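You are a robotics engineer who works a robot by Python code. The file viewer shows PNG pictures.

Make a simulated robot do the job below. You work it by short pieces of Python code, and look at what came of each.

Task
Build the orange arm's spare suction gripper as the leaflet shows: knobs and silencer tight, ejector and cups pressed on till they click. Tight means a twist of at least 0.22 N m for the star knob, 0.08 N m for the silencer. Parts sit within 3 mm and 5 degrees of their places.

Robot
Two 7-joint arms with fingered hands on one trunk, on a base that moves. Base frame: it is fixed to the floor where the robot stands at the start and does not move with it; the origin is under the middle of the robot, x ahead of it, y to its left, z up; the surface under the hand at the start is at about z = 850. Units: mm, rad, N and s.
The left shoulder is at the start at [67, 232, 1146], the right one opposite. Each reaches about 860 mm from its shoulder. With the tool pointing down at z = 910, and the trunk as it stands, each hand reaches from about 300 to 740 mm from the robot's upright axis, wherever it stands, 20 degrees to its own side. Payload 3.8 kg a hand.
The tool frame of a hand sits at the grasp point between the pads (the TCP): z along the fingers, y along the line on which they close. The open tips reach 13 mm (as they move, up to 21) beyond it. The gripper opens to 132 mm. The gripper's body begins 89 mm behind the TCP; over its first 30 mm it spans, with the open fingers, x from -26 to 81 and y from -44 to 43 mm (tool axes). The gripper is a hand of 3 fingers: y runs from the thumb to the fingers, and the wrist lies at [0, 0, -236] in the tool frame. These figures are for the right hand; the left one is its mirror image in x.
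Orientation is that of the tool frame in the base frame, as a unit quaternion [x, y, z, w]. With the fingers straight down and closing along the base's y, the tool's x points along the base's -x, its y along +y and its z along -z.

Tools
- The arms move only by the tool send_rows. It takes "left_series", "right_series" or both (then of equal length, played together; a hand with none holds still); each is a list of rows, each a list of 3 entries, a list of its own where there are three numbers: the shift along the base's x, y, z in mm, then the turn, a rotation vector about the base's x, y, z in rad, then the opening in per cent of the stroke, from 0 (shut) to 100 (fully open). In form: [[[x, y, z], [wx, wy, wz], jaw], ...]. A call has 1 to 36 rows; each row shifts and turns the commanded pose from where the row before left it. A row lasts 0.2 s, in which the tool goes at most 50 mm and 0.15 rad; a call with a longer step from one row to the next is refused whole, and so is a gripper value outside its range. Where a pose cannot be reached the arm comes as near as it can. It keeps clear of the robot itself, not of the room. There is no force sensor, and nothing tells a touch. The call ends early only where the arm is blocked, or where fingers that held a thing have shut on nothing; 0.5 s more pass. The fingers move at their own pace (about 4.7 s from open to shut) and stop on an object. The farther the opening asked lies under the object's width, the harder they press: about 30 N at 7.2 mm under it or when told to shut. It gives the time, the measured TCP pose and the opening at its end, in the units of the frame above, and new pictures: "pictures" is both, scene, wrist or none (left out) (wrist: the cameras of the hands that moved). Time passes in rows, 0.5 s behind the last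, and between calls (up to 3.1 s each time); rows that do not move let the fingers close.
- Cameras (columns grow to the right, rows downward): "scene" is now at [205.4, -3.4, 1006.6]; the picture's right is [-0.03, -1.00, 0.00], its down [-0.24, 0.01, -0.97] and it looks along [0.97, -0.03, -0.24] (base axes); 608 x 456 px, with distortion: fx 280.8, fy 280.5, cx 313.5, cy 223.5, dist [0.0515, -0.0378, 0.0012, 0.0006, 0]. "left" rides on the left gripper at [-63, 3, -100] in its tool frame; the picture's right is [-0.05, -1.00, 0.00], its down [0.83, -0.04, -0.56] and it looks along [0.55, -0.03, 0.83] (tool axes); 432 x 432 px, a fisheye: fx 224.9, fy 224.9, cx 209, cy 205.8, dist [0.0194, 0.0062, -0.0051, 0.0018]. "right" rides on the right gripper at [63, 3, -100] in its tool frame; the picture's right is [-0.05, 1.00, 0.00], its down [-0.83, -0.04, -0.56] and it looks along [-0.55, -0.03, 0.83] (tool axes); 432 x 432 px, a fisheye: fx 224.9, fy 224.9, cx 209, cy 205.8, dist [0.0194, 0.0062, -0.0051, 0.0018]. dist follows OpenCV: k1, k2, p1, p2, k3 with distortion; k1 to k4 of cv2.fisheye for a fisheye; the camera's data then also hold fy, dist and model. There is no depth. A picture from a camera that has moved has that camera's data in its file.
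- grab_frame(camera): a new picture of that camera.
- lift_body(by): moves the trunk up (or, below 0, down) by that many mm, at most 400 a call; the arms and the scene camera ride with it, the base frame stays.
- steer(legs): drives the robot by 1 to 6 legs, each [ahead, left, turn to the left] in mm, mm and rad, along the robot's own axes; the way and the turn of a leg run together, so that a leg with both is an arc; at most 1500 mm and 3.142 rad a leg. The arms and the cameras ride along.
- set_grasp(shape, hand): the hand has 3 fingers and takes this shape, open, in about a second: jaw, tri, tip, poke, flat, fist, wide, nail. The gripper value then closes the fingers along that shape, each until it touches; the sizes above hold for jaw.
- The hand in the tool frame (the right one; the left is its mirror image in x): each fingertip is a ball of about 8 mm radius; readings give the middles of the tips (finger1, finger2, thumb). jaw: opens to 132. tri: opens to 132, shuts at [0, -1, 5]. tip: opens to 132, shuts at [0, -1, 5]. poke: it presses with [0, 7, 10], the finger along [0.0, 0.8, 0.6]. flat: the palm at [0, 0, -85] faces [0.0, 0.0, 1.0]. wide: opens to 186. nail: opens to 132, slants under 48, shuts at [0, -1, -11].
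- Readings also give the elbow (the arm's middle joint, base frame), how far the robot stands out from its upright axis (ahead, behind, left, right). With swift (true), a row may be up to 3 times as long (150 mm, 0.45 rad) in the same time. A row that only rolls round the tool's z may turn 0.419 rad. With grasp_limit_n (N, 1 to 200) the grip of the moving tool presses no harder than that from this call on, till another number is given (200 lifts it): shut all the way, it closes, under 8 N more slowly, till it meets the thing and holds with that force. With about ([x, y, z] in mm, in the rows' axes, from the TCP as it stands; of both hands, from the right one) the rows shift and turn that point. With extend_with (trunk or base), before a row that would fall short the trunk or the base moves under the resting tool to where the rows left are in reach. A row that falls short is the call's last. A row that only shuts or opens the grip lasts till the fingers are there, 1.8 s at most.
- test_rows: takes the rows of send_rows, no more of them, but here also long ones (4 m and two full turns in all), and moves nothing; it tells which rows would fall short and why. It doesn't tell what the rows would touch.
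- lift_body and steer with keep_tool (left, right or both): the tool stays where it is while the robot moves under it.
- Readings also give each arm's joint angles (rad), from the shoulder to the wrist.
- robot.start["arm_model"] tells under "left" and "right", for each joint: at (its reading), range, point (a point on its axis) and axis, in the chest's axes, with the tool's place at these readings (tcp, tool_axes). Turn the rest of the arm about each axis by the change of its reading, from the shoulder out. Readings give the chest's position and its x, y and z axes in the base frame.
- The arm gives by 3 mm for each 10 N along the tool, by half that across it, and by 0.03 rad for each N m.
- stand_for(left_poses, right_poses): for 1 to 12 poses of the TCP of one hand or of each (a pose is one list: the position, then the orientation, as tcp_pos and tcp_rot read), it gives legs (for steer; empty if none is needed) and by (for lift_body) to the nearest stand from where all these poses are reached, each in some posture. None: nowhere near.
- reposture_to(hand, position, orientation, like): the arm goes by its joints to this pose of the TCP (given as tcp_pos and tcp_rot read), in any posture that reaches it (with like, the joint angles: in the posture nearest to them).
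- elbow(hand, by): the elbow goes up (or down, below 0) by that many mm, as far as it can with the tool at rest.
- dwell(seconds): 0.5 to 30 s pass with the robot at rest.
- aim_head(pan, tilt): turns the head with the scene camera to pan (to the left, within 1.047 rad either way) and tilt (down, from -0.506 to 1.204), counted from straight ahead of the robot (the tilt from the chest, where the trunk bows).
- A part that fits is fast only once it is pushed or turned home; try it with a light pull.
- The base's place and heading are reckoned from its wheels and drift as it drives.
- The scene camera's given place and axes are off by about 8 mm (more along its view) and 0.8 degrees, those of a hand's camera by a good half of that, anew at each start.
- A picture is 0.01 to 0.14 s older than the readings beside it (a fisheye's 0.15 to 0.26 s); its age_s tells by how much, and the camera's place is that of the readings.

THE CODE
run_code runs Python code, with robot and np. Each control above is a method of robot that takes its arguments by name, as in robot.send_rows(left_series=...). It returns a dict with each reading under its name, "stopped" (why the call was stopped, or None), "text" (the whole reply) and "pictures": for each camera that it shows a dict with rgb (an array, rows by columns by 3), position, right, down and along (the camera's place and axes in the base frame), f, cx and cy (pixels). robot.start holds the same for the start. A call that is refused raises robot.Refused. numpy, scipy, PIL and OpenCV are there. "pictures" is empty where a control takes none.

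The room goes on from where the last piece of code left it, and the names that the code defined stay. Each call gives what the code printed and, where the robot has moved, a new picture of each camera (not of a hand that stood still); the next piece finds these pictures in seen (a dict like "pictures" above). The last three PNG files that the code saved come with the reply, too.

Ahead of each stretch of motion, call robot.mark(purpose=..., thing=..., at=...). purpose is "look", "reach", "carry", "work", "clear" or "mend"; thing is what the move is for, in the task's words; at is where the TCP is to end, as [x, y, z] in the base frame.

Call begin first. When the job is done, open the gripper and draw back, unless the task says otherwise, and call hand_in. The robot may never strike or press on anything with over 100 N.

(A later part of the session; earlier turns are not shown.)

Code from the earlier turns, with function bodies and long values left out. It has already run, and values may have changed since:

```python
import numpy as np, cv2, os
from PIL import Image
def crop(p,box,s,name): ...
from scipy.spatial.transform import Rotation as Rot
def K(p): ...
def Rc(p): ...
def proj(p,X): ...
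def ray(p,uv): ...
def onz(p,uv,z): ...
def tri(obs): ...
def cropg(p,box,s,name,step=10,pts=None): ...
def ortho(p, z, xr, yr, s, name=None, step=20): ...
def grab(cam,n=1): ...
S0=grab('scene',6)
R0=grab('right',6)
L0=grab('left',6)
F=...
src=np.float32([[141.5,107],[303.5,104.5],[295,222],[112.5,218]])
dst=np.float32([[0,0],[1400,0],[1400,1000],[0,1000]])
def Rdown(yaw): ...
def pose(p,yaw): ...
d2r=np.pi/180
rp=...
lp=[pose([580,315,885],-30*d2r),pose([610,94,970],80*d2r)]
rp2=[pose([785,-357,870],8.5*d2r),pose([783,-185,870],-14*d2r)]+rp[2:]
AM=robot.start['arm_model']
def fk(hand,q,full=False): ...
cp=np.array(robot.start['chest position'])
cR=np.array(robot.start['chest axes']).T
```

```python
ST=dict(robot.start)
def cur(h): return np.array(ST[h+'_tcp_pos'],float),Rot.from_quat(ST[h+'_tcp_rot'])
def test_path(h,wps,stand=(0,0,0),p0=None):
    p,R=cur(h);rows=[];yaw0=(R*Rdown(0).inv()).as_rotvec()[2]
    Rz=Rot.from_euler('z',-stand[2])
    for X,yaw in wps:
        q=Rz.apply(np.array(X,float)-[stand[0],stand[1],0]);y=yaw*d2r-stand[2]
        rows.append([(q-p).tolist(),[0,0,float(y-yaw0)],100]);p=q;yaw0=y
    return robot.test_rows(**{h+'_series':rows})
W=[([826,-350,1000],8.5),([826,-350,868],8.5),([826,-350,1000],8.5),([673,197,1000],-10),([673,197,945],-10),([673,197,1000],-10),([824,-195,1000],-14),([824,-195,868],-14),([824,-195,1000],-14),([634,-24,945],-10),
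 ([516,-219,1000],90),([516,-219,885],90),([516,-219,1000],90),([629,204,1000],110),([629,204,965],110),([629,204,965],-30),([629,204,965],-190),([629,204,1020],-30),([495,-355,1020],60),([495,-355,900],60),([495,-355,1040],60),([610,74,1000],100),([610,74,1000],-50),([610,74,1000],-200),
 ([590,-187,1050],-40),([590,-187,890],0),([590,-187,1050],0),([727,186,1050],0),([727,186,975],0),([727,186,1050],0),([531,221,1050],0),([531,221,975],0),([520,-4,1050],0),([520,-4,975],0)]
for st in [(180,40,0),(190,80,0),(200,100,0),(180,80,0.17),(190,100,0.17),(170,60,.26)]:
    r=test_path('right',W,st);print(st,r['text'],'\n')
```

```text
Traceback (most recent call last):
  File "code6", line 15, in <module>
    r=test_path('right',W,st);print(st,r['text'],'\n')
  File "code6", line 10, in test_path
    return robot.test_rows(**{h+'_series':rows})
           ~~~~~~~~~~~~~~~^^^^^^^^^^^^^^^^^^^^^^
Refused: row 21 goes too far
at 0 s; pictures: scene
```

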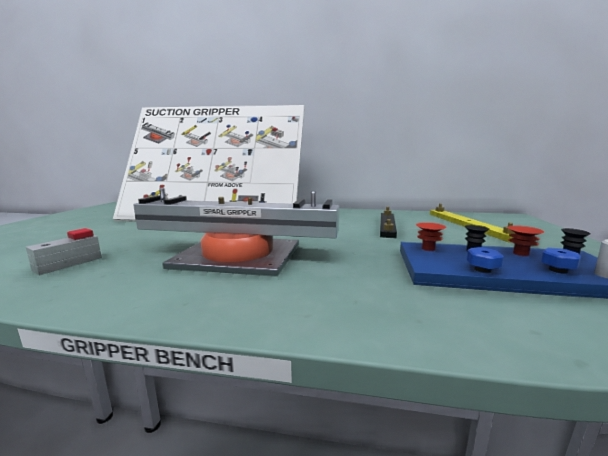

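```python
W1=W[:10];W2=W[10:18];W3=W[18:24];W4=W[24:]
for st in [(180,40,0),(200,100,0),(180,80,0.17)]:
    for w in (W1,W2,W3,W4):
        r=test_path('right',w,st);print(st,r['text'],'\n')
```

```text
(180, 40, 0) right hand would fall short: row 1, 2, 3, 4, 5, 6, 7, 8, 9, 10 (row 1: joint 2 at its end (1 is at the shoulder); short by 101.0 mm and 0.052 rad; another posture of the arm reaches the last pose; with extend_with the robot looks for a place from which the rows are in reach)
right fingertips at the last pose, as now bent (base frame): [[455.0, 11.0, 940.0], [479.0, 7.0, 940.0], [441.0, -137.0, 941.0]] 

(180, 40, 0) right hand would fall short: row 4, 5, 6, 7, 8 (row 4: joint 2 at its end (1 is at the shoulder); short by 311.0 mm and 0.244 rad; the last pose is in reach with the trunk moved by 50.0 mm; with extend_with the robot looks for a place from which the rows are in reach)
right fingertips at the last pose, as now bent (base frame): [[476.0, 235.0, 1015.0], [497.0, 223.0, 1015.0], [412.0, 99.0, 1016.0]] 

(180, 40, 0) right hand would fall short: row 4, 5, 6 (row 4: joint 2 at its end (1 is at the shoulder); short by 181.0 mm and 0.279 rad; another posture of the arm reaches the last pose; with extend_with the robot looks for a place from which the rows are in reach)
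right fingertips at the last pose, as now bent (base frame): [[416.0, -39.0, 995.0], [394.0, -31.0, 995.0], [456.0, 105.0, 996.0]] 

(180, 40, 0) right hand would fall short: row 4, 5, 6, 7, 8, 9, 10 (row 4: joint 2 at its end (1 is at the shoulder); short by 335.0 mm and 0.0 rad; another posture of the arm reaches the last pose; with extend_with the robot looks for a place from which the rows are in reach)
right fingertips at the last pose, as now bent (base frame): [[328.0, 30.0, 970.0], [352.0, 30.0, 970.0], [340.0, -119.0, 971.0]] 

(200, 100, 0) right hand would fall short: row 1, 2, 3, 4, 5, 6, 7, 8, 9, 10 (row 1: joint 2 at its end (1 is at the shoulder); short by 71.0 mm and 0.035 rad; another posture of the arm reaches the last pose; with extend_with the robot looks for a place from which the rows are in reach)
right fingertips at the last pose, as now bent (base frame): [[435.0, -49.0, 940.0], [459.0, -53.0, 940.0], [421.0, -197.0, 941.0]] 

(200, 100, 0) right hand would fall short: row 4, 5, 6, 7, 8 (row 4: joint 2 at its end (1 is at the shoulder); short by 247.0 mm and 0.192 rad; the last pose is in reach with the trunk moved by -50.0 mm; with extend_with the robot looks for a place from which the rows are in reach)
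right fingertips at the last pose, as now bent (base frame): [[456.0, 175.0, 1015.0], [477.0, 163.0, 1015.0], [392.0, 39.0, 1016.0]] 

(200, 100, 0) right hand would fall short: row 4, 5, 6 (row 4: joint 2 at its end (1 is at the shoulder); short by 118.0 mm and 0.192 rad; another posture of the arm reaches the last pose; with extend_with the robot looks for a place from which the rows are in reach)
right fingertips at the last pose, as now bent (base frame): [[396.0, -99.0, 995.0], [374.0, -91.0, 995.0], [436.0, 45.0, 996.0]] 

(200, 100, 0) right hand would fall short: row 4, 5, 6, 7, 8, 9, 10 (row 4: joint 2 at its end (1 is at the shoulder); short by 272.0 mm and 0.0 rad; another posture of the arm reaches the last pose; with extend_with the robot looks for a place from which the rows are in reach)
right fingertips at the last pose, as now bent (base frame): [[308.0, -30.0, 970.0], [332.0, -30.0, 970.0], [320.0, -179.0, 971.0]] 

(180, 80, 0.17) right hand would fall short: row 2, 4, 5, 6, 7, 8, 9 (row 2: joint 1, 2 at its end (1 is at the shoulder); short by 44.0 mm and 0.0 rad; another posture of the arm reaches the last pose; with extend_with the robot looks for a place from which the rows are in reach)
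right fingertips at the last pose, as now bent (base frame): [[444.0, -105.0, 940.0], [466.0, -113.0, 940.0], [405.0, -249.0, 941.0]] 

(180, 80, 0.17) right hand would fall short: row 4, 5, 6, 7, 8 (row 4: joint 2 at its end (1 is at the shoulder); short by 204.0 mm and 0.175 rad; the last pose is in reach with the trunk moved by -50.0 mm; with extend_with the robot looks for a place from which the rows are in reach)
right fingertips at the last pose, as now bent (base frame): [[502.0, 111.0, 1015.0], [520.0, 96.0, 1015.0], [416.0, -11.0, 1016.0]] 

(180, 80, 0.17) right hand would fall short: row 4, 5, 6 (row 4: joint 2 at its end (1 is at the shoulder); short by 74.0 mm and 0.105 rad; another posture of the arm reaches the last pose; with extend_with the robot looks for a place from which the rows are in reach)
right fingertips at the last pose, as now bent (base frame): [[397.0, -148.0, 995.0], [376.0, -136.0, 995.0], [460.0, -13.0, 996.0]] 

(180, 80, 0.17) right hand would fall short: row 4, 5, 6, 7, 8, 9 (row 4: joint 2 at its end (1 is at the shoulder); short by 219.0 mm and 0.0 rad; another posture of the arm reaches the last pose; with extend_with the robot looks for a place from which the rows are in reach)
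right fingertips at the last pose, as now bent (base frame): [[322.0, -65.0, 970.0], [345.0, -69.0, 970.0], [308.0, -214.0, 971.0]]
at 0 s; pictures: scene
```

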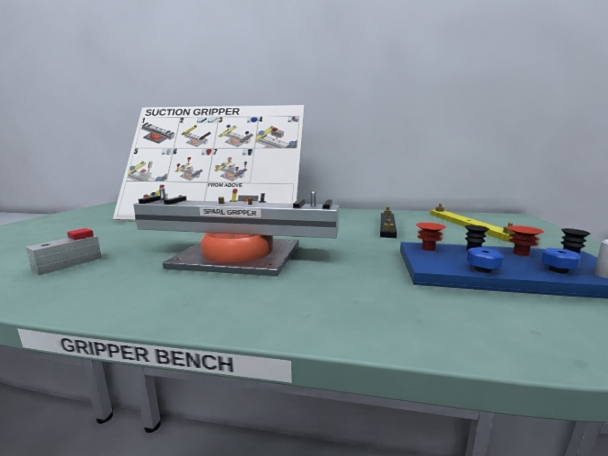

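```python
from scipy.optimize import least_squares
def ik(hand,X,R,q0,stand=(0,0,0),dz=0,wmid=0.0):
    Rz=Rot.from_euler('z',-stand[2]).as_matrix()
    Xb=Rz@(np.array(X,float)-[stand[0],stand[1],dz]);Rb=Rz@R.as_matrix()
    Xc=cR.T@(Xb-cp);Rc_=cR.T@Rb
    rg=np.array(AM[hand]['range'])
    def f(q):
        p,Rr=fk(hand,q)
        m=np.minimum(q-rg[:,0],rg[:,1]-q)
        return np.r_[p-Xc,200*Rot.from_matrix(Rr@Rc_.T).as_rotvec(),wmid*np.exp(-m[:6]*3)]
    s=least_squares(f,np.clip(q0,rg[:,0]+.01,rg[:,1]-.01),bounds=(rg[:,0],rg[:,1]),max_nfev=60)
    p,Rr,pts,ax=fk(hand,s.x,True)
    return s.x,np.linalg.norm(s.fun[:6]),cp+cR@pts[3]
rng=np.random.default_rng(0);rg=np.array(AM['right']['range'])
for X,y in [([826,-350,868],8.5),([673,197,945],-10),([727,186,975],0)]:
    out=[]
    for i in range(14):
        q,e,el=ik('right',X,Rdown(y*d2r),rng.uniform(rg[:,0],rg[:,1]),(190,70,0),wmid=1)
        if e<15: out.append(np.r_[q,e,el])
    print(X);print(np.array(sorted(out,key=lambda a:a[0])).round(2))
```

```text
[826, -350, 868]
[[   1.52    0.99   -0.83    0.79    1.3    -1.65   -1.64    0.01  337.17 -415.71 1089.92]
 [   1.6     1.04   -1.1     0.79   -1.63    1.55    1.52    0.    336.94 -419.29 1111.06]
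 [   1.65    1.06   -1.23    0.79   -1.54    1.51    1.52    0.02  337.33 -419.44 1121.  ]
 [   1.67    1.06   -1.29    0.79   -1.49    1.49    1.52    0.02  337.63 -419.16 1125.65]
 [   1.74    0.32    1.46    0.79   -1.15   -1.7    -2.41    0.04  390.11 -251.58 1077.49]
 [   1.76    1.07   -1.52    0.79   -1.33    1.42    1.51    0.01  339.32 -416.31 1142.42]
 [   1.9     1.06   -1.89    0.79   -1.05    1.3     1.46    0.02  344.18 -405.3  1168.42]
 [   1.92    0.34    1.93    0.79   -1.61   -1.5    -2.45    0.    394.87 -243.9  1124.  ]
 [   1.92    0.34    1.93    0.79   -1.61   -1.5    -2.45    0.    394.89 -243.95 1124.63]]
[673, 197, 945]
[[   1.77    0.1    -0.75    1.16   -2.04    1.98    3.      0.04  371.98 -129.38 1074.82]
 [   2.08    0.29   -1.32    1.17    1.69   -1.59   -0.07    0.03  383.05 -154.77 1173.25]
 [   2.21    0.31   -1.55    1.18    1.91   -1.43   -0.1     0.    374.73 -149.97 1212.97]
 [   2.32    0.3    -1.72    1.17   -1.06    1.32    2.99    0.01  364.33 -141.09 1240.04]]
[727, 186, 975]
[[   2.02   -0.4     0.83    0.63    2.51    2.01    2.02   13.9   306.93  -12.44 1118.77]
 [   2.27    0.25   -1.63    0.87    2.02   -1.49   -0.52    0.    365.96 -129.14 1221.82]
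 [   2.28    0.25   -1.65    0.87    2.04   -1.48   -0.52    0.    365.05 -128.39 1224.14]
 [   2.58   -0.4     2.57    0.79    1.14    1.53    1.83    4.94  263.09   16.07 1217.93]]
at 0 s; pictures: none, as the robot has not moved
```

```python
for st in [(190,50,0),(175,60,0)]:
    q=np.array([1.9,1.06,-1.6,0.9,1.9,-1.45,-1.6]);print(st)
    for X,y in W:
        q,e,el=ik('right',X,Rdown(0),q,st,wmid=3)
        print(X,q.round(2),round(e,1),el.round(0))
qa=np.array(ST['right_joint angles'])
qb,e,el=ik('right',[790,-350,1030],Rdown(8.5*d2r),np.array([2.0,1.06,-1.6,0.9,1.9,-1.45,-1.6]),(190,50,0),wmid=3)
print(qb,e)
for t in np.linspace(0,1,9):
    p,R,pts,ax=fk('right',qa+(qb-qa)*t,True);print((cp+cR@p+[190,50,0]).round(0),(cR@R)[:,2].round(2),(cp+cR@pts[3]).round(0))
```

```text
(190, 50, 0)
[826, -350, 1000] [ 2.11  1.08 -1.83  0.77  2.03 -1.56 -1.5 ] 0.0 [ 337. -395. 1226.]
[826, -350, 868] [ 1.83  1.07 -1.66  0.85  1.9  -1.37 -1.44] 0.0 [ 341. -412. 1155.]
[826, -350, 1000] [ 2.11  1.08 -1.83  0.77  2.03 -1.56 -1.5 ] 0.0 [ 337. -395. 1226.]
[673, 197, 1000] [ 2.34  0.25 -1.59  1.03  2.06 -1.49 -0.35] 0.0 [ 356. -123. 1247.]
[673, 197, 945] [ 2.25  0.24 -1.61  1.08  1.98 -1.41 -0.31] 0.0 [ 366. -126. 1217.]
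[673, 197, 1000] [ 2.34  0.25 -1.59  1.03  2.06 -1.49 -0.35] 0.0 [ 356. -123. 1247.]
[824, -195, 1000] [ 2.19  0.94 -1.8   1.01  2.04 -1.51 -1.12] 0.0 [ 354. -351. 1242.]
[824, -195, 868] [ 1.92  0.92 -1.67  1.07  1.86 -1.33 -1.06] 0.0 [ 366. -364. 1167.]
[824, -195, 1000] [ 2.19  0.94 -1.8   1.01  2.04 -1.51 -1.12] 0.0 [ 354. -351. 1242.]
[634, -24, 945] [ 2.18  0.95 -1.62  1.91  1.86 -1.33 -0.22] 0.0 [ 353. -352. 1245.]
[516, -219, 1000] [ 1.72  1.72 -0.97  2.41  1.97 -1.6  -0.43] 0.1 [ 179. -528. 1216.]
[516, -219, 885] [ 1.08  1.55 -0.67  2.46  1.59 -1.54 -0.36] 0.1 [ 193. -537. 1129.]
[516, -219, 1000] [ 1.72  1.72 -0.97  2.41  1.97 -1.6  -0.43] 0.1 [ 179. -528. 1216.]
[629, 204, 1000] [ 2.36  0.29 -1.54  1.22  2.03 -1.46 -0.19] 0.0 [ 356. -133. 1256.]
[629, 204, 965] [ 2.3   0.27 -1.56  1.25  1.98 -1.41 -0.17] 0.0 [ 363. -133. 1237.]
[629, 204, 965] [ 2.3   0.27 -1.56  1.25  1.98 -1.41 -0.17] 0.0 [ 363. -133. 1237.]
[629, 204, 965] [ 2.3   0.27 -1.56  1.25  1.98 -1.41 -0.17] 0.0 [ 363. -133. 1237.]
[629, 204, 1020] [ 2.39  0.29 -1.53  1.19  2.06 -1.49 -0.21] 0.0 [ 351. -132. 1266.]
[495, -355, 1020] [ 1.5   2.21 -0.96  2.27  2.06 -1.5  -1.06] 0.0 [  33. -528. 1262.]
[495, -355, 900] [ 1.02  2.17 -0.93  2.36  1.82 -1.08 -1.  ] 0.1 [  67. -525. 1271.]
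[495, -355, 1040] [ 1.48  2.22 -0.88  2.23  2.1  -1.56 -1.07] 0.0 [  32. -526. 1266.]
[610, 74, 1000] [ 2.31  0.71 -1.54  1.75  1.98 -1.41 -0.1 ] 0.0 [ 363. -267. 1273.]
[610, 74, 1000] [ 2.31  0.71 -1.54  1.75  1.98 -1.41 -0.1 ] 0.0 [ 363. -267. 1273.]
[610, 74, 1000] [ 2.31  0.71 -1.54  1.75  1.98 -1.41 -0.1 ] 0.0 [ 363. -267. 1273.]
[590, -187, 1050] [ 2.34  1.51 -1.6   2.1   2.04 -1.57 -0.52] 0.0 [ 229. -482. 1273.]
[590, -187, 890] [ 1.95  1.45 -1.63  2.22  1.67 -1.28 -0.41] 0.0 [ 259. -487. 1210.]
[590, -187, 1050] [ 2.34  1.51 -1.6   2.1   2.04 -1.57 -0.52] 0.0 [ 229. -482. 1273.]
[727, 186, 1050] [ 2.4   0.12 -1.67  0.56  2.16 -1.65 -0.66] 0.1 [ 337.  -83. 1247.]
[727, 186, 975] [ 2.28  0.16 -1.65  0.75  2.05 -1.51 -0.56] 0.0 [ 357. -103. 1216.]
[727, 186, 1050] [ 2.4   0.12 -1.67  0.56  2.16 -1.65 -0.66] 0.1 [ 337.  -83. 1247.]
[531, 221, 1050] [ 2.45  0.29 -1.39  1.43  2.06 -1.52  0.08] 0.0 [ 339. -128. 1289.]
[531, 221, 975] [ 2.34  0.26 -1.46  1.52  1.95 -1.4   0.14] 0.0 [ 355. -125. 1251.]
[520, -4, 1050] [ 2.36  1.   -1.38  2.15  2.1  -1.48  0.07] 0.0 [ 326. -353. 1299.]
[520, -4, 975] [ 2.24  0.96 -1.48  2.24  1.91 -1.35  0.15] 0.0 [ 346. -348. 1266.]
(175, 60, 0)
[826, -350, 1000] [ 2.07  0.98 -1.83  0.53  2.05 -1.61 -1.62] 0.1 [ 356. -369. 1211.]
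[826, -350, 868] [ 1.81  0.99 -1.65  0.66  1.92 -1.4  -1.54] 0.0 [ 355. -390. 1144.]
[826, -350, 1000] [ 2.07  0.98 -1.83  0.53  2.05 -1.61 -1.62] 0.1 [ 356. -369. 1211.]
[673, 197, 1000] [ 2.34  0.26 -1.61  0.99  2.06 -1.49 -0.4 ] 0.0 [ 358. -127. 1246.]
[673, 197, 945] [ 2.25  0.25 -1.62  1.05  1.98 -1.42 -0.36] 0.0 [ 368. -130. 1216.]
[673, 197, 1000] [ 2.34  0.26 -1.61  0.99  2.06 -1.49 -0.4 ] 0.0 [ 358. -127. 1246.]
[824, -195, 1000] [ 2.17  0.9  -1.8   0.88  2.05 -1.53 -1.2 ] 0.0 [ 362. -338. 1235.]
[824, -195, 868] [ 1.91  0.88 -1.67  0.95  1.88 -1.35 -1.14] 0.0 [ 372. -352. 1161.]
[824, -195, 1000] [ 2.17  0.9  -1.8   0.88  2.05 -1.53 -1.2 ] 0.0 [ 362. -338. 1235.]
[634, -24, 945] [ 2.17  0.97 -1.64  1.86  1.87 -1.33 -0.28] 0.0 [ 351. -356. 1243.]
[516, -219, 1000] [ 2.07  1.75 -1.4   2.36  1.95 -1.53 -0.51] 0.1 [ 171. -525. 1236.]
[516, -219, 885] [ 1.13  1.58 -0.74  2.41  1.59 -1.51 -0.43] 0.1 [ 191. -537. 1139.]
[516, -219, 1000] [ 2.07  1.75 -1.4   2.36  1.95 -1.53 -0.51] 0.1 [ 171. -525. 1236.]
[629, 204, 1000] [ 2.35  0.31 -1.56  1.19  2.03 -1.46 -0.24] 0.0 [ 358. -139. 1255.]
[629, 204, 965] [ 2.29  0.29 -1.57  1.23  1.98 -1.41 -0.21] 0.0 [ 365. -139. 1236.]
[629, 204, 965] [ 2.29  0.29 -1.57  1.23  1.98 -1.41 -0.21] 0.0 [ 365. -139. 1236.]
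[629, 204, 965] [ 2.29  0.29 -1.57  1.23  1.98 -1.41 -0.21] 0.0 [ 365. -139. 1236.]
[629, 204, 1020] [ 2.38  0.31 -1.55  1.17  2.06 -1.49 -0.25] 0.0 [ 354. -138. 1265.]
[495, -355, 1020] [ 1.43  2.18 -0.91  2.2   2.05 -1.5  -1.09] 0.0 [  43. -529. 1263.]
[495, -355, 900] [ 1.01  2.13 -0.91  2.29  1.83 -1.1  -1.03] 0.0 [  74. -529. 1263.]
[495, -355, 1040] [ 1.39  2.19 -0.83  2.17  2.09 -1.55 -1.1 ] 0.0 [  43. -526. 1268.]
[610, 74, 1000] [ 2.3   0.73 -1.56  1.72  1.99 -1.41 -0.15] 0.0 [ 363. -274. 1273.]
[610, 74, 1000] [ 2.3   0.73 -1.56  1.72  1.99 -1.41 -0.15] 0.0 [ 363. -274. 1273.]
[610, 74, 1000] [ 2.3   0.73 -1.56  1.72  1.99 -1.41 -0.15] 0.0 [ 363. -274. 1273.]
[590, -187, 1050] [ 2.34  1.51 -1.62  2.04  2.02 -1.57 -0.58] 0.0 [ 230. -481. 1273.]
[590, -187, 890] [ 1.94  1.45 -1.63  2.16  1.68 -1.28 -0.47] 0.0 [ 258. -488. 1209.]
[590, -187, 1050] [ 2.34  1.51 -1.62  2.04  2.02 -1.57 -0.58] 0.0 [ 230. -481. 1273.]
[727, 186, 1050] [ 2.38  0.09 -1.69  0.45  2.16 -1.68 -0.73] 0.2 [ 336.  -76. 1238.]
[727, 186, 975] [ 2.27  0.16 -1.66  0.67  2.06 -1.52 -0.62] 0.0 [ 357. -101. 1211.]
[727, 186, 1050] [ 2.38  0.09 -1.69  0.45  2.16 -1.68 -0.73] 0.2 [ 336.  -76. 1238.]
[531, 221, 1050] [ 2.44  0.33 -1.41  1.43  2.07 -1.51  0.04] 0.0 [ 342. -138. 1289.]
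[531, 221, 975] [ 2.33  0.29 -1.47  1.51  1.95 -1.4   0.1 ] 0.0 [ 358. -135. 1251.]
[520, -4, 1050] [ 2.36  1.03 -1.42  2.13  2.09 -1.48  0.01] 0.0 [ 322. -362. 1298.]
[520, -4, 975] [ 2.24  0.99 -1.5   2.22  1.91 -1.35  0.08] 0.0 [ 341. -358. 1265.]
[ 2.219  1.234 -1.86   1.025  2.022 -1.571 -1.536] 0.01323213506180355
[ 599. -261. 1149.] [ 0.  0. -1.] [ 168. -471. 1308.]
[ 607. -341. 1156.] [ 0.08  0.08 -0.99] [ 130. -500. 1292.]
[ 612. -405. 1135.] [ 0.13  0.19 -0.97] [ 112. -526. 1259.]
[ 625. -438. 1092.] [ 0.15  0.3  -0.94] [ 117. -542. 1219.]
[ 652. -438. 1041.] [ 0.12  0.39 -0.91] [ 146. -546. 1184.]
[ 687. -411.  999.] [ 0.05  0.42 -0.91] [ 190. -534. 1167.]
[ 724. -376.  977.] [-0.02  0.37 -0.93] [ 239. -509. 1172.]
[ 758. -351.  985.] [-0.04  0.23 -0.97] [ 280. -472. 1202.]
[ 790. -350. 1030.] [ 0. -0. -1.] [ 302. -428. 1253.]
at 0 s; pictures: none, as the robot has not moved
```

```python
VIEWS={}
def keep(name,cam,n=4):
    p=grab(cam,n);p['cam']=cam
    if cam!='scene': p['tcp']=np.array(ST[cam+'_tcp_pos']);p['rot']=np.array(ST[cam+'_tcp_rot']);p['tips']=np.array(ST[cam+'_fingertips'])
    VIEWS[name]=p;return p
for n,p,c in (('S0',S0,'scene'),('R0',R0,'right'),('L0',L0,'left')):
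    p['cam']=c;VIEWS[n]=p
    if c!='scene': p['tcp']=np.array(ST[c+'_tcp_pos']);p['rot']=np.array(ST[c+'_tcp_rot']);p['tips']=np.array(ST[c+'_fingertips'])
def upd(r):
    ST.update({k:v for k,v in r.items() if k!='pictures'});return r
robot.mark(purpose='reach',thing='yellow bar',at=[826,-350,868])
r=upd(robot.steer(legs=[[190,50,0]]));print(r['text'])
S1=keep('S1','scene');R1=keep('R1','right');L1=keep('L1','left')
```

```text
clock: 1.9
left_tcp_pos: [668.5, 187.0, 1164.9]
left_tcp_rot: [0.001, 1.0, 0.0, 0.0]
left_width: 131.7
left_shape: jaw
left_fingertips: [[-12.1, 74.1, 4.4], [11.6, 74.3, 5.4], [-0.5, -75.3, 4.1]]
left_joint angles: [2.627, 1.056, -1.756, 1.503, -0.897, 1.682, -0.641]
left_elbow: [473.8, 409.3, 1348.3]
right_tcp_pos: [597.9, -261.1, 1149.4]
right_tcp_rot: [0.002, 1.0, 0.0, 0.0]
right_width: 132.0
right_shape: jaw
right_fingertips: [[12.6, 73.5, 4.4], [-11.6, 73.6, 4.9], [0.3, -75.2, 3.9]]
right_joint angles: [-0.255, 2.288, 1.079, 1.665, 2.215, -1.772, -0.902]
right_elbow: [355.4, -418.1, 1308.9]
trunk travel left (down, up): [-420.0, 62.0]
robot x, y, heading: [188.0, 50.7, -0.003]
stands out: [567.0, 280.0, 434.0, 549.0]
chest position: [214.1, 52.4, 1122.2]
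chest axes: [[0.9339, -0.0034, -0.3575], [0.0036, 1.0, -0.0002], [0.3575, -0.0011, 0.9339]]
head pan, tilt: [-0.033, 0.239]
at 2 s; pictures: scene, right, left
```

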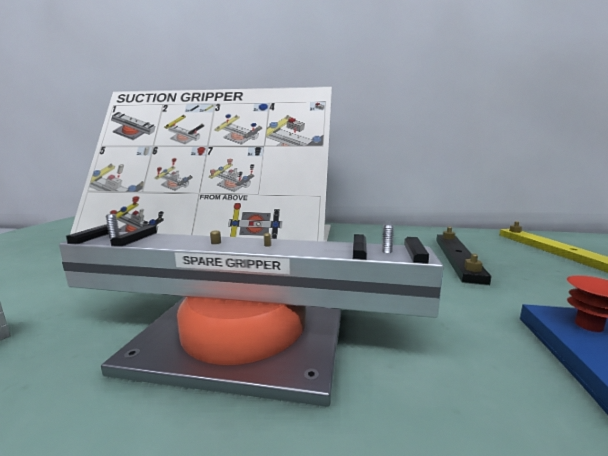

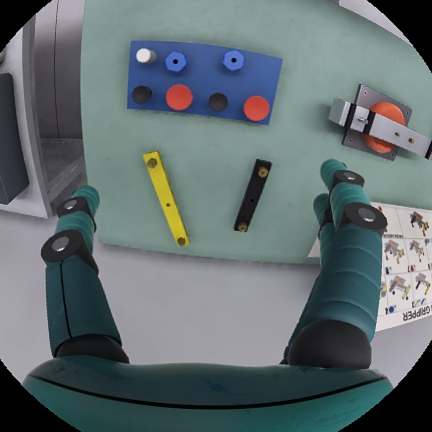

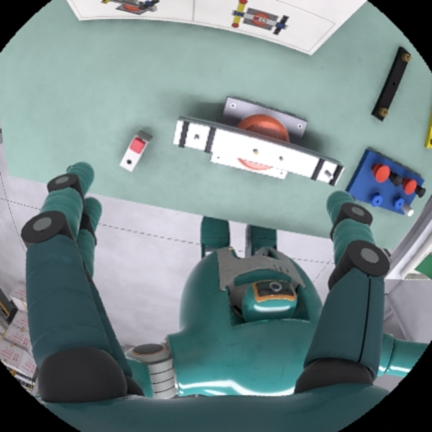

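```python
cropg(S1,(70,80,340,250),5.5,'a.png',step=50)
cropg(S1,(50,200,290,300),6,'b.png')
cropg(S1,(340,205,608,325),5.5,'c.png')
```

```text
at 2 s; pictures: a.png, b.png, c.png
```

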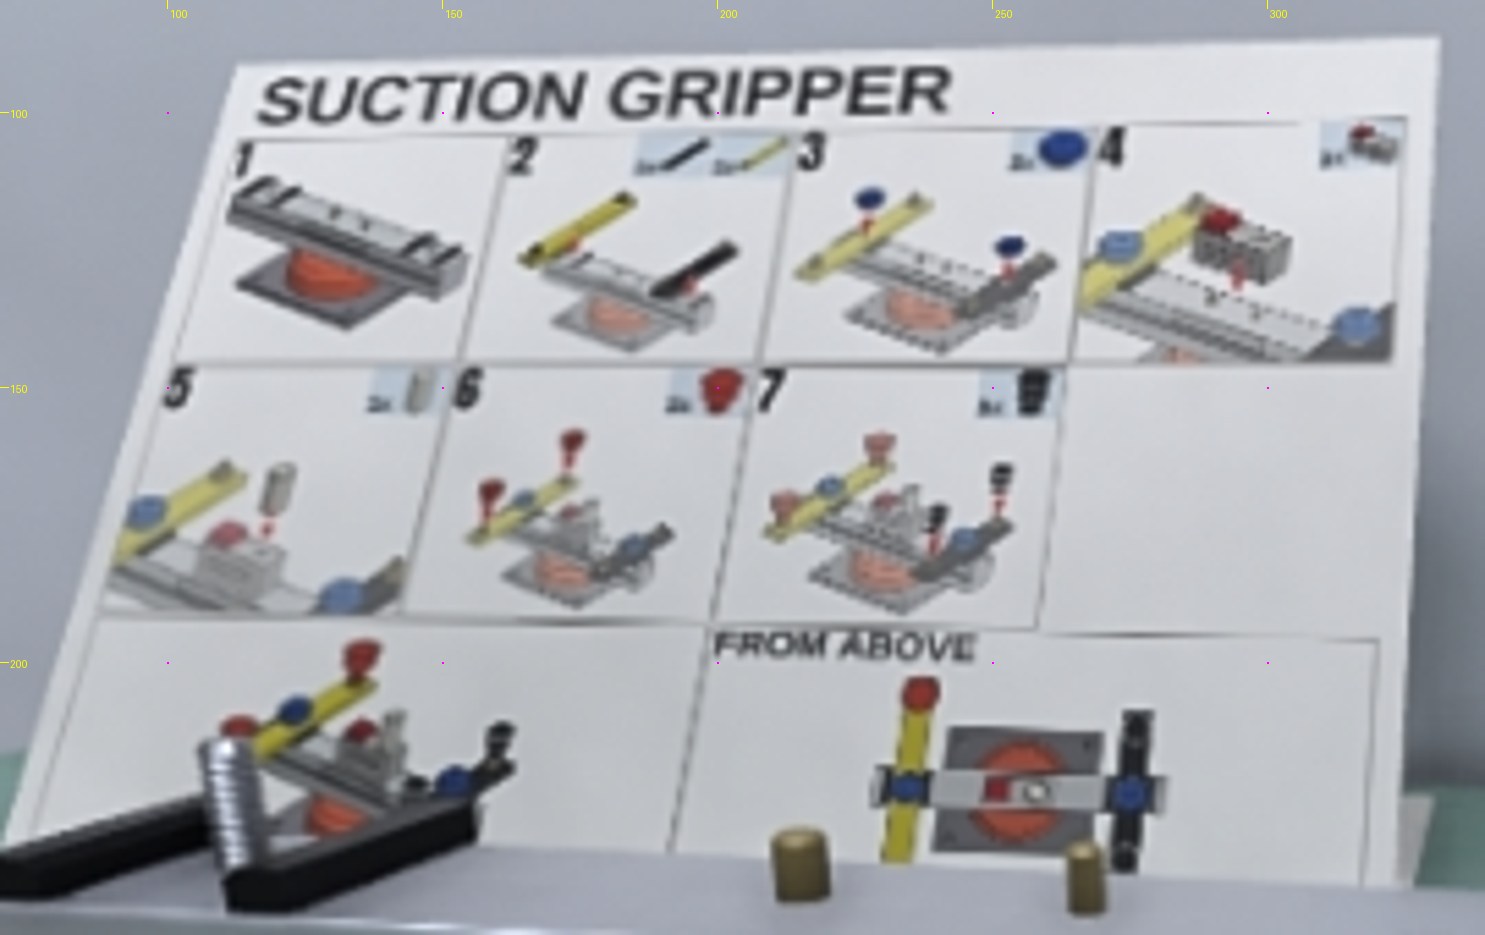

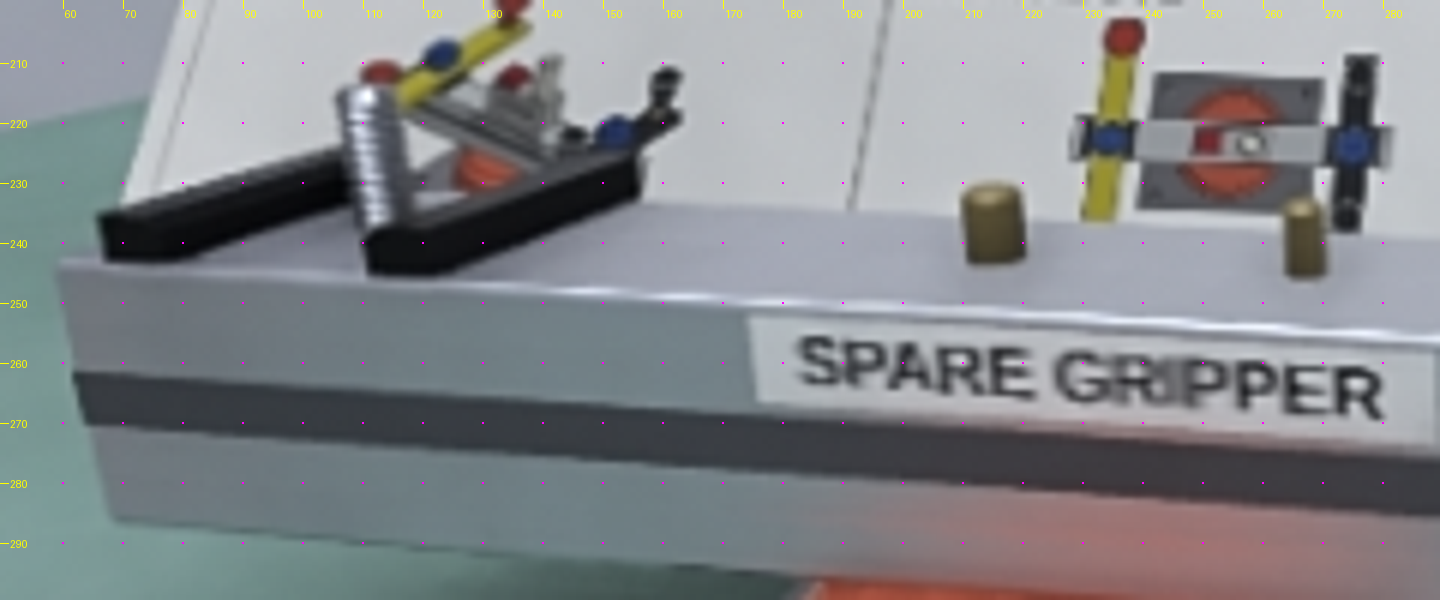

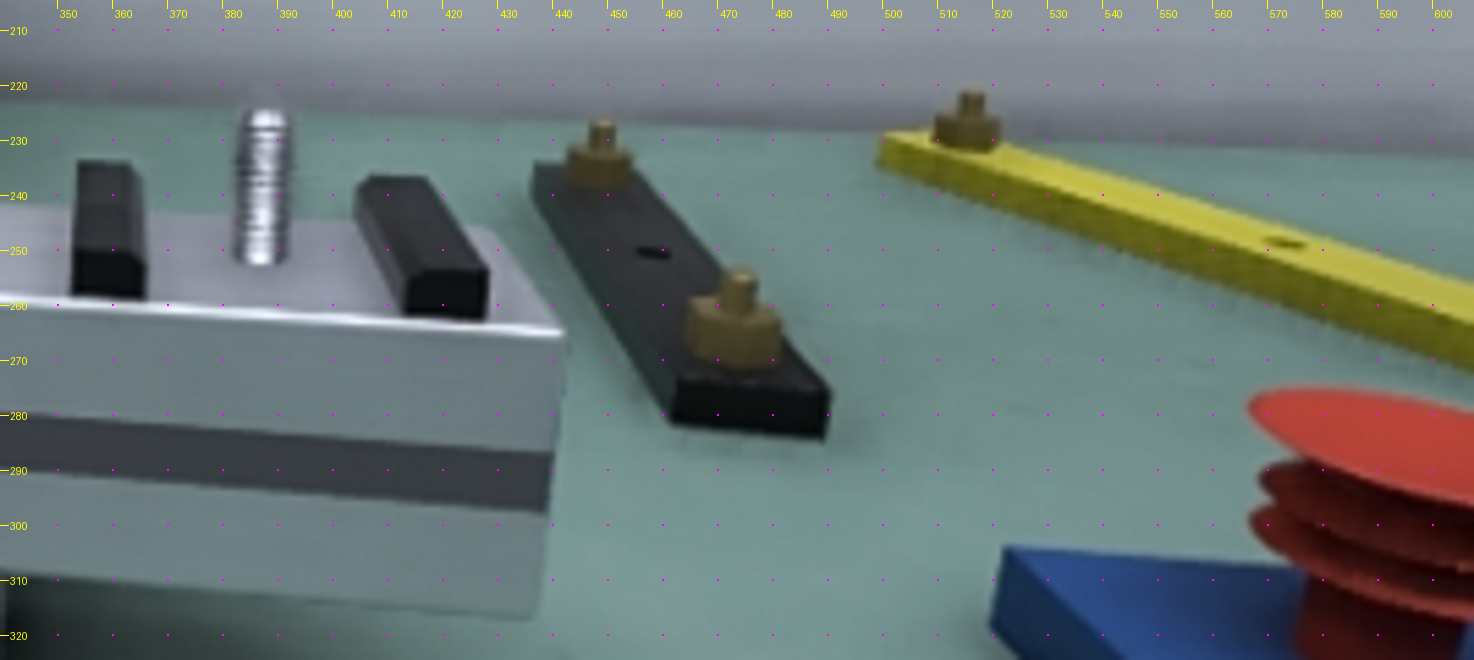

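```python
cropg(R1,(120,30,290,255),6,'a.png')
cropg(R1,(320,75,432,170),10,'b.png')
cropg(L1,(110,85,350,195),6,'c.png')
```

```text
at 2 s; pictures: a.png, b.png, c.png
```

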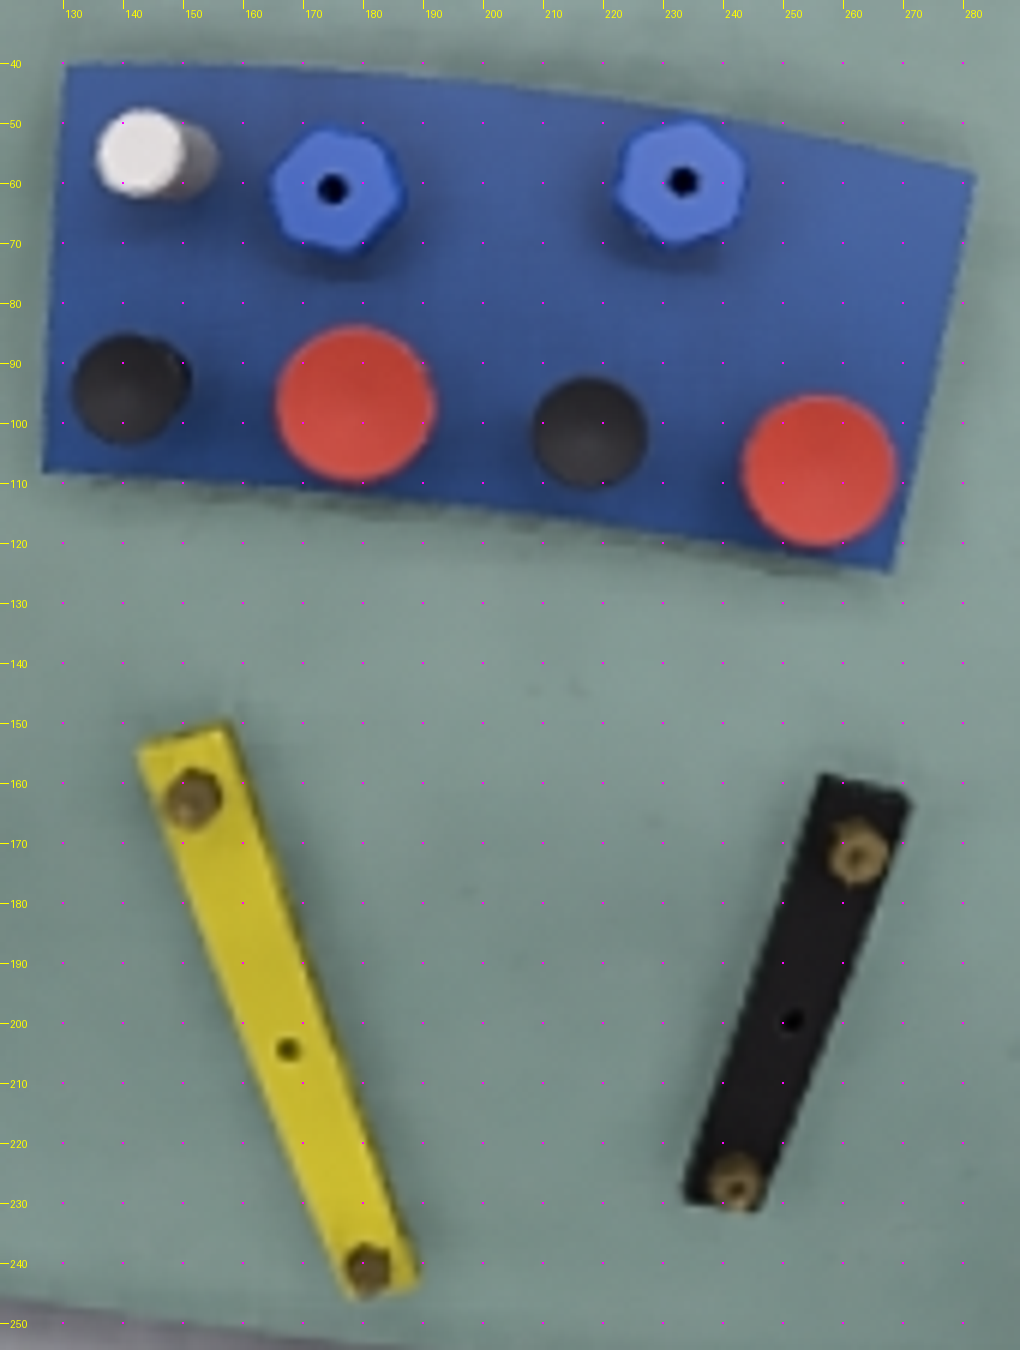

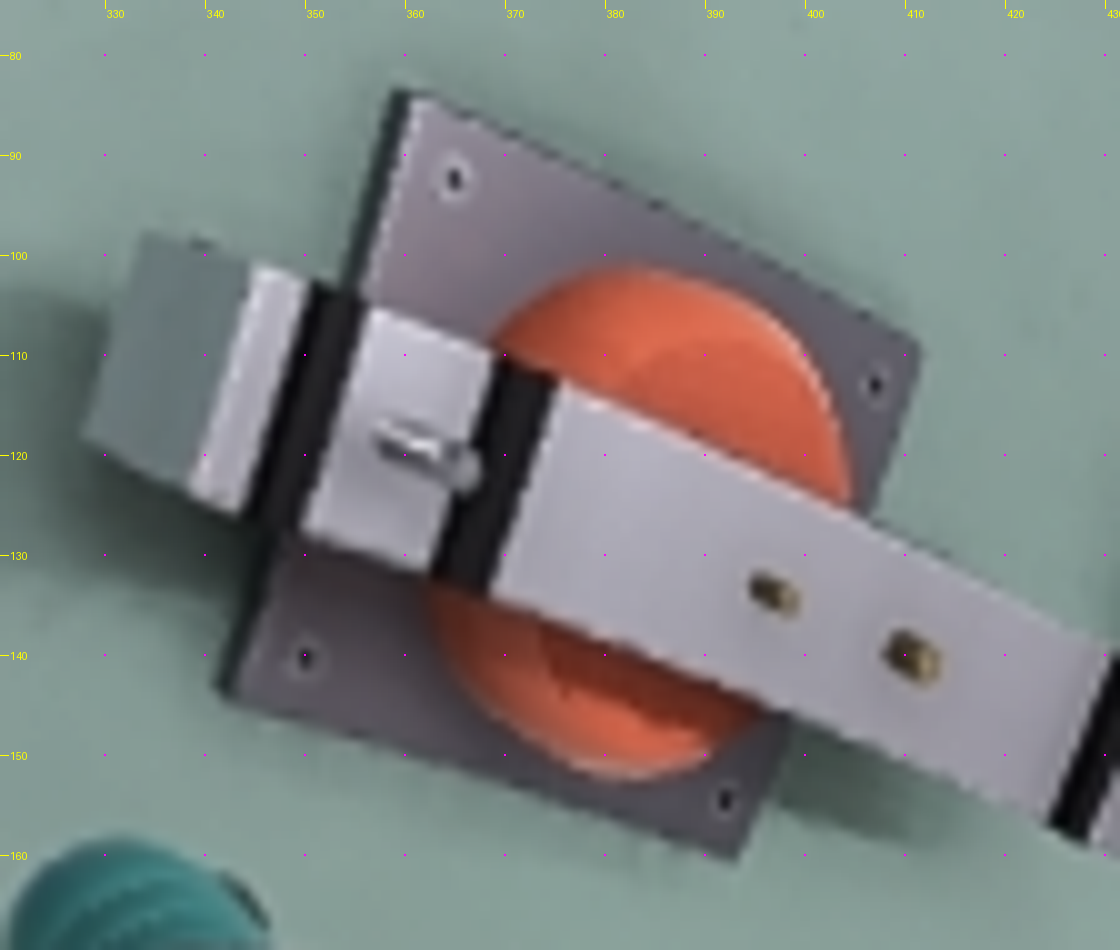

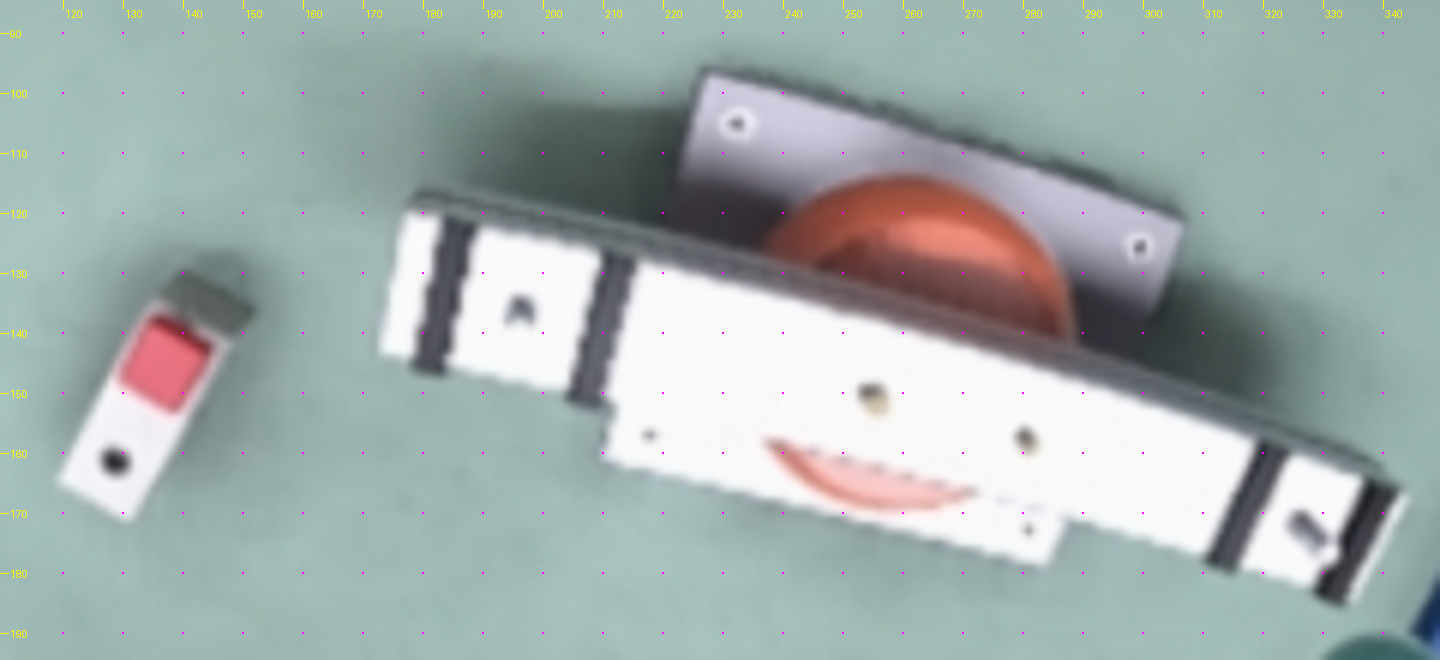

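```python
OBS={}
def add(view,**k):
    for n,uv in k.items(): OBS[(view,n)]=np.array(uv,float)
nm={id(S0):'S0',id(R0):'R0',id(L0):'L0'}
for k,o in F.items():
    for p,uv in o: OBS[(nm[id(p)],k)]=np.array(uv,float)
del OBS[('L0','studR')],OBS[('L0','studL')],OBS[('R0','ynip_far')],OBS[('R0','ynip_near')]
add('R0',sil=(186.3,166.1),bhole=(265.5,260.6),trayNR=(171.3,141.3),trayFR=(167.3,197.6))
add('R1',sil=(142.8,54.9),knob2=(175,61),knob1=(233.4,59.6),blk2=(140.6,94.3),red2=(178.7,96.8),blk1=(217.7,101.7),red1=(256,107.8),yhole=(167.6,204.4),bhole=(251.6,199.5),
    trayNL=(282.2,58.4),trayNR=(130.4,40.4),trayFR=(126.5,108),trayFL=(268.2,124.8),plateNR=(364.9,92.3),plateNL=(407,112.9),plateFR=(350.1,140.3),plateFL=(392,154.5),
    pegR=(398.5,134.6),pegL=(412.2,141.1),studR=(366,121.6),beamNR=(344.8,100.5),beamFR=(338.2,123.8),bnip_near=(262.5,172.6),bnip_far=(242.3,228.3),ynip_near=(150.3,163.7))
add('L1',ejhole=(128.7,161.3),plateFL=(232.4,105),plateFR=(299.5,125.5),plateNL=(217.8,156.9),plateNR=(280.9,172.7),pegL=(255.5,151.7),pegR=(281.2,158.8),beamNL=(172.8,143.3),beamFL=(177.3,119.5),beamFR=(344,166.8),beamNR=(334.7,185))
add('S1',pegL=(214.7,231.3),pegR=(266.3,233.7),studL=(110,214.6),studR=(387.6,225),beamNL=(58.8,243),beamNR=(442,265),beamFR=(428.5,246),bhole=(458.3,250.4),yhole=(573.3,248.7),
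    ynip_far=(516.3,221.3),bnip_far=(449,226.7),bnip_near=(474.2,254.3),trayFL=(521.8,303.8))
add('S0',bnip_far=(387.2,206.4),bnip_near=(388.2,218.7),trayFL=(400.5,241.3))
CAL={c:np.zeros(6) for c in('scene','left','right')};PT={};VD={};DRIFT=np.zeros(3)
def corr(p,cal=None,vd=None,drift=None):
    cal=CAL[p['cam']] if cal is None else cal
    R=Rc(p).T;U,_,Vt=np.linalg.svd(R);R=U@Vt
    pos=p['position']+R@cal[:3];R=R@Rot.from_rotvec(cal[3:]).as_matrix()
    if vd is not None:
        D=Rot.from_rotvec(vd[3:]).as_matrix();c=p.get('tcp',p['position'])
        pos=c+D@(pos-c)+vd[:3];R=D@R
    if drift is not None:
        D=Rot.from_euler('z',drift[2]).as_matrix();pos=D@pos+[drift[0],drift[1],0];R=D@R
    q=dict(p);q.update(position=pos,right=R[:,0],down=R[:,1],along=R[:,2]);return q
def V(n): return corr(VIEWS[n],vd=VD.get(n),drift=DRIFT if n in('S0','R0','L0') else None)
EXTRA=[]
def BA(verbose=True,sig=0.4):
    global DRIFT
    cnt={}
    for v,n in OBS: cnt.setdefault(n,[]).append(v)
    pn=[n for n in cnt if len(cnt[n])>1];vs=sorted({v for v,n in OBS if n in pn})
    X0=[tri([(V(v),OBS[(v,n)]) for v in cnt[n]])[0] for n in pn]
    x0=np.r_[CAL['scene'],CAL['left'],CAL['right'],DRIFT,np.concatenate([VD.get(v,np.zeros(6)) for v in vs]),np.ravel(X0)]
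    byv={v:[n for n in pn if (v,n) in OBS] for v in vs}
    def un(x):
        return dict(scene=x[:6],left=x[6:12],right=x[12:18]),x[18:21],dict(zip(vs,x[21:21+6*len(vs)].reshape(-1,6))),dict(zip(pn,x[21+6*len(vs):].reshape(-1,3)))
    def f(x):
        cal,dr,vd,pt=un(x);r=[]
        for v in vs:
            q=corr(VIEWS[v],cal[VIEWS[v]['cam']],vd[v],dr if v in('S0','R0','L0') else None)
            r.append((proj(q,[pt[n] for n in byv[v]])-[OBS[(v,n)] for n in byv[v]]).ravel()/sig)
            r.append(vd[v]/([.4]*3+[.0015]*3 if VIEWS[v]['cam']!='scene' else [.7]*3+[.002]*3))
        r+=[cal['scene']/([5,5,8]+[.009]*3),cal['left']/([3,3,4]+[.005]*3),cal['right']/([3,3,4]+[.005]*3),dr/[3,3,.005]]
        for e in EXTRA: r.append(np.atleast_1d(e(pt,cal)))
        return np.concatenate(r)
    s=least_squares(f,x0,loss='soft_l1',f_scale=2,x_scale='jac',max_nfev=25)
    cal,DRIFT,vd,pt=un(s.x);CAL.update(cal);VD.update(vd);PT.update(pt)
    sd=np.sqrt(np.diag(np.linalg.pinv(s.jac.T@s.jac)));c2,d2,v2,p2=un(sd)
    if verbose:
        for c in cal: print(c,cal[c][:3].round(2),(cal[c][3:]*1000).round(1),'sd',c2[c][:3].round(1),(c2[c][3:]*1000).round(1))
        print('drift',DRIFT,'cost',s.cost,len(s.fun)-len(s.x))
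        for n in pn:
            if verbose is True or n in verbose:
                e={v:np.linalg.norm(proj(V(v),pt[n])[0]-OBS[(v,n)]) for v in cnt[n]}
                print(n,pt[n].round(1),p2[n].round(1),{v:round(float(a),1) for v,a in e.items() if a>.7})
BA()
def toolcam(h,cal=None):
    s=1 if h=='right' else -1
    ps=[v for v in VIEWS.values() if v['cam']==h]
    Rs=[];ts=[]
    for p in ps:
        Rt=Rot.from_quat(p['rot']).as_matrix();Rs.append(Rt.T@Rc(p).T);ts.append(Rt.T@(p['position']-p['tcp']))
    R=np.mean(Rs,0);q=dict(ps[0]);q.update(position=np.mean(ts,0),right=R[:,0],down=R[:,1],along=R[:,2]);return q,np.array(ts)
for h in('left','right'): print(toolcam(h)[1],Rc(toolcam(h)[0]))
```

```text
scene [ 7.37  4.2  -1.21] [-10.9  -5.7   1.9] sd [2.6 3.2 2.8] [4.5 3.9 4.2]
left [-1.07 -0.05  1.52] [-0.3 -4.7  1.2] sd [2.7 2.5 2.8] [3.6 4.1 3.7]
right [ 1.2   2.06 -2.09] [ 5.1 -1.8 -2.5] sd [2.7 2.5 2.8] [3.7 3.7 3.7]
drift [-0.166  3.442 -0.005] cost 34.33745463577226 95
knob1 [ 513.  -219.1  887.7] [2.8 2.8 3.6] {}
knob2 [ 509.5 -307.4  887.6] [2.8 3.2 3.7] {}
red1 [ 588.6 -187.5  899.6] [2.6 2.7 3.5] {}
red2 [ 565.9 -305.3  898.8] [2.8 3.2 3.7] {}
blk1 [ 578.  -246.4  899.4] [2.7 2.9 3.6] {}
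blk2 [ 554.6 -364.4  898.6] [2.9 3.6 3.8] {}
yhole [ 784.  -358.7  859.5] [3.5 3.7 4.3] {}
ynip_far [ 882.1 -341.2  877.5] [6.3 5.  4.5] {}
ynip_near [ 682.5 -372.3  878.2] [3.1 3.7 4.1] {}
trayNL [ 507.2 -135.8  865.1] [2.8 2.6 3.6] {}
pegL [617.1 114.9 939. ] [2.6 2.6 3.2] {}
pegR [608.7  71.7 939. ] [2.5 2.5 3.2] {}
studR [590.9 -19.6 950.1] [2.6 2.4 3.1] {}
studL [630.9 204.  951. ] [4.7 3.9 3.3] {}
ejhole [571.8 335.6 885. ] [2.8 3.8 3.7] {}
plateNL [575.1 168.  860.7] [2.7 2.9 3.7] {}
plateNR [549.8  38.3 860.4] [2.7 2.6 3.6] {}
plateFR [650.6  19.1 860.4] [2.7 2.5 3.7] {}
beamNL [621.9 243.  929.5] [2.7 3.2 3.4] {}
beamNR [565.5 -49.8 928.8] [2.6 2.4 3.2] {}
sil [ 494.2 -352.4  901.4] [3.  3.5 4. ] {}
bhole [ 780.3 -183.5  860.6] [3.2 2.9 4. ] {}
trayNR [ 460.3 -381.1  862. ] [3.1 3.8 4.5] {}
trayFR [ 577.4 -404.4  862.8] [3.  3.9 4.6] {}
trayFL [ 624.3 -158.8  864.5] [2.7 2.7 3.7] {}
plateFL [675.6 148.8 860.7] [2.7 2.9 4. ] {}
beamFR [603.6 -57.3 928.8] [2.5 2.4 3.2] {}
bnip_near [ 712.6 -165.1  879.6] [3.1 2.8 3.8] {'R1': 1.7}
bnip_far [ 843.7 -200.7  878.3] [3.9 3.  4.1] {'R1': 1.1}
[[ -63.504    3.373  -98.673]
 [ -63.193    3.526 -100.   ]] [[-0.051 -0.999 -0.001]
 [ 0.831 -0.042 -0.555]
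 [ 0.554 -0.029  0.832]]
[[  62.106    3.474 -100.632]
 [  64.514    3.342  -99.   ]] [[-0.052  0.999 -0.002]
 [-0.831 -0.044 -0.554]
 [-0.553 -0.027  0.833]]
at 2 s; pictures: none, as the robot has not moved
```

```python
NOM={}
for h,s in(('right',1),('left',-1)):
    R=np.array([[-0.0515,s*0.9987,-0.0015],[-s*0.831,-0.0435,-0.5545],[-s*0.5537,-0.028,0.8322]]).T
    if h=='left': R[2,0]=0.0
    U,_,Vt=np.linalg.svd(R);NOM[h]=(np.array([s*63.,3.3,-100.]),U@Vt)
def fixpose(p):
    if p['cam']=='scene' or 'given' in p: return
    p['given']=(p['position'].copy(),Rc(p).copy())
    Rt=Rot.from_quat(p['rot']).as_matrix();t,R=NOM[p['cam']];R=Rt@R
    p.update(position=p['tcp']+Rt@t,right=R[:,0],down=R[:,1],along=R[:,2])
for n,p in VIEWS.items():
    fixpose(p)
    if 'given' in p: print(n,p['given'][0]-p['position'],1000*Rot.from_matrix(p['given'][1].T@Rc(p)).as_rotvec())
def TC(p,cal=None):
    t,R=NOM[p['cam']];q=dict(p);q.update(position=t,right=R[:,0],down=R[:,1],along=R[:,2]);return corr(q,cal)
def ballpts(q,c,r,n=24):
    d=np.array(c)-q['position'];D=np.linalg.norm(d);d/=D;a=np.cross(d,[0.3,0.9,.1]);a/=np.linalg.norm(a);b=np.cross(d,a)
    t=np.linspace(0,2*np.pi,n,endpoint=False);k=np.tan(np.arcsin(r/D))
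    return proj(q,q['position']+100*(d+k*(np.outer(np.cos(t),a)+np.outer(np.sin(t),b))))
def mont(ims,name,cols=None):
    cols=cols or len(ims);w=max(i.width for i in ims);h=max(i.height for i in ims)
    M=Image.new('RGB',(w*cols,h*((len(ims)+cols-1)//cols)))
    for k,i in enumerate(ims): M.paste(i,((k%cols)*w,(k//cols)*h))
    M.save(name)
ims=[]
for p in(R1,L1):
    q=TC(p);pts=np.concatenate([ballpts(q,c,8) for c in p['tips']])
    ims+=[cropg(p,(55,150,120,225),8,'/tmp/t.png',pts=pts),cropg(p,(300,150,365,225),8,'/tmp/t.png',pts=pts)]
mont(ims,'a.png',2)
```

```text
R0 [0.893 0.174 0.633] [ 1.931 -0.196  1.825]
L0 [ 0.507  0.074 -1.326] [-1.867  2.502 -0.873]
R1 [-1.514  0.048 -1.   ] [-0.865  1.272 -1.872]
L1 [0.194 0.226 0.   ] [-1.046 -1.028 -0.039]
at 2 s; pictures: t.png, a.png
```

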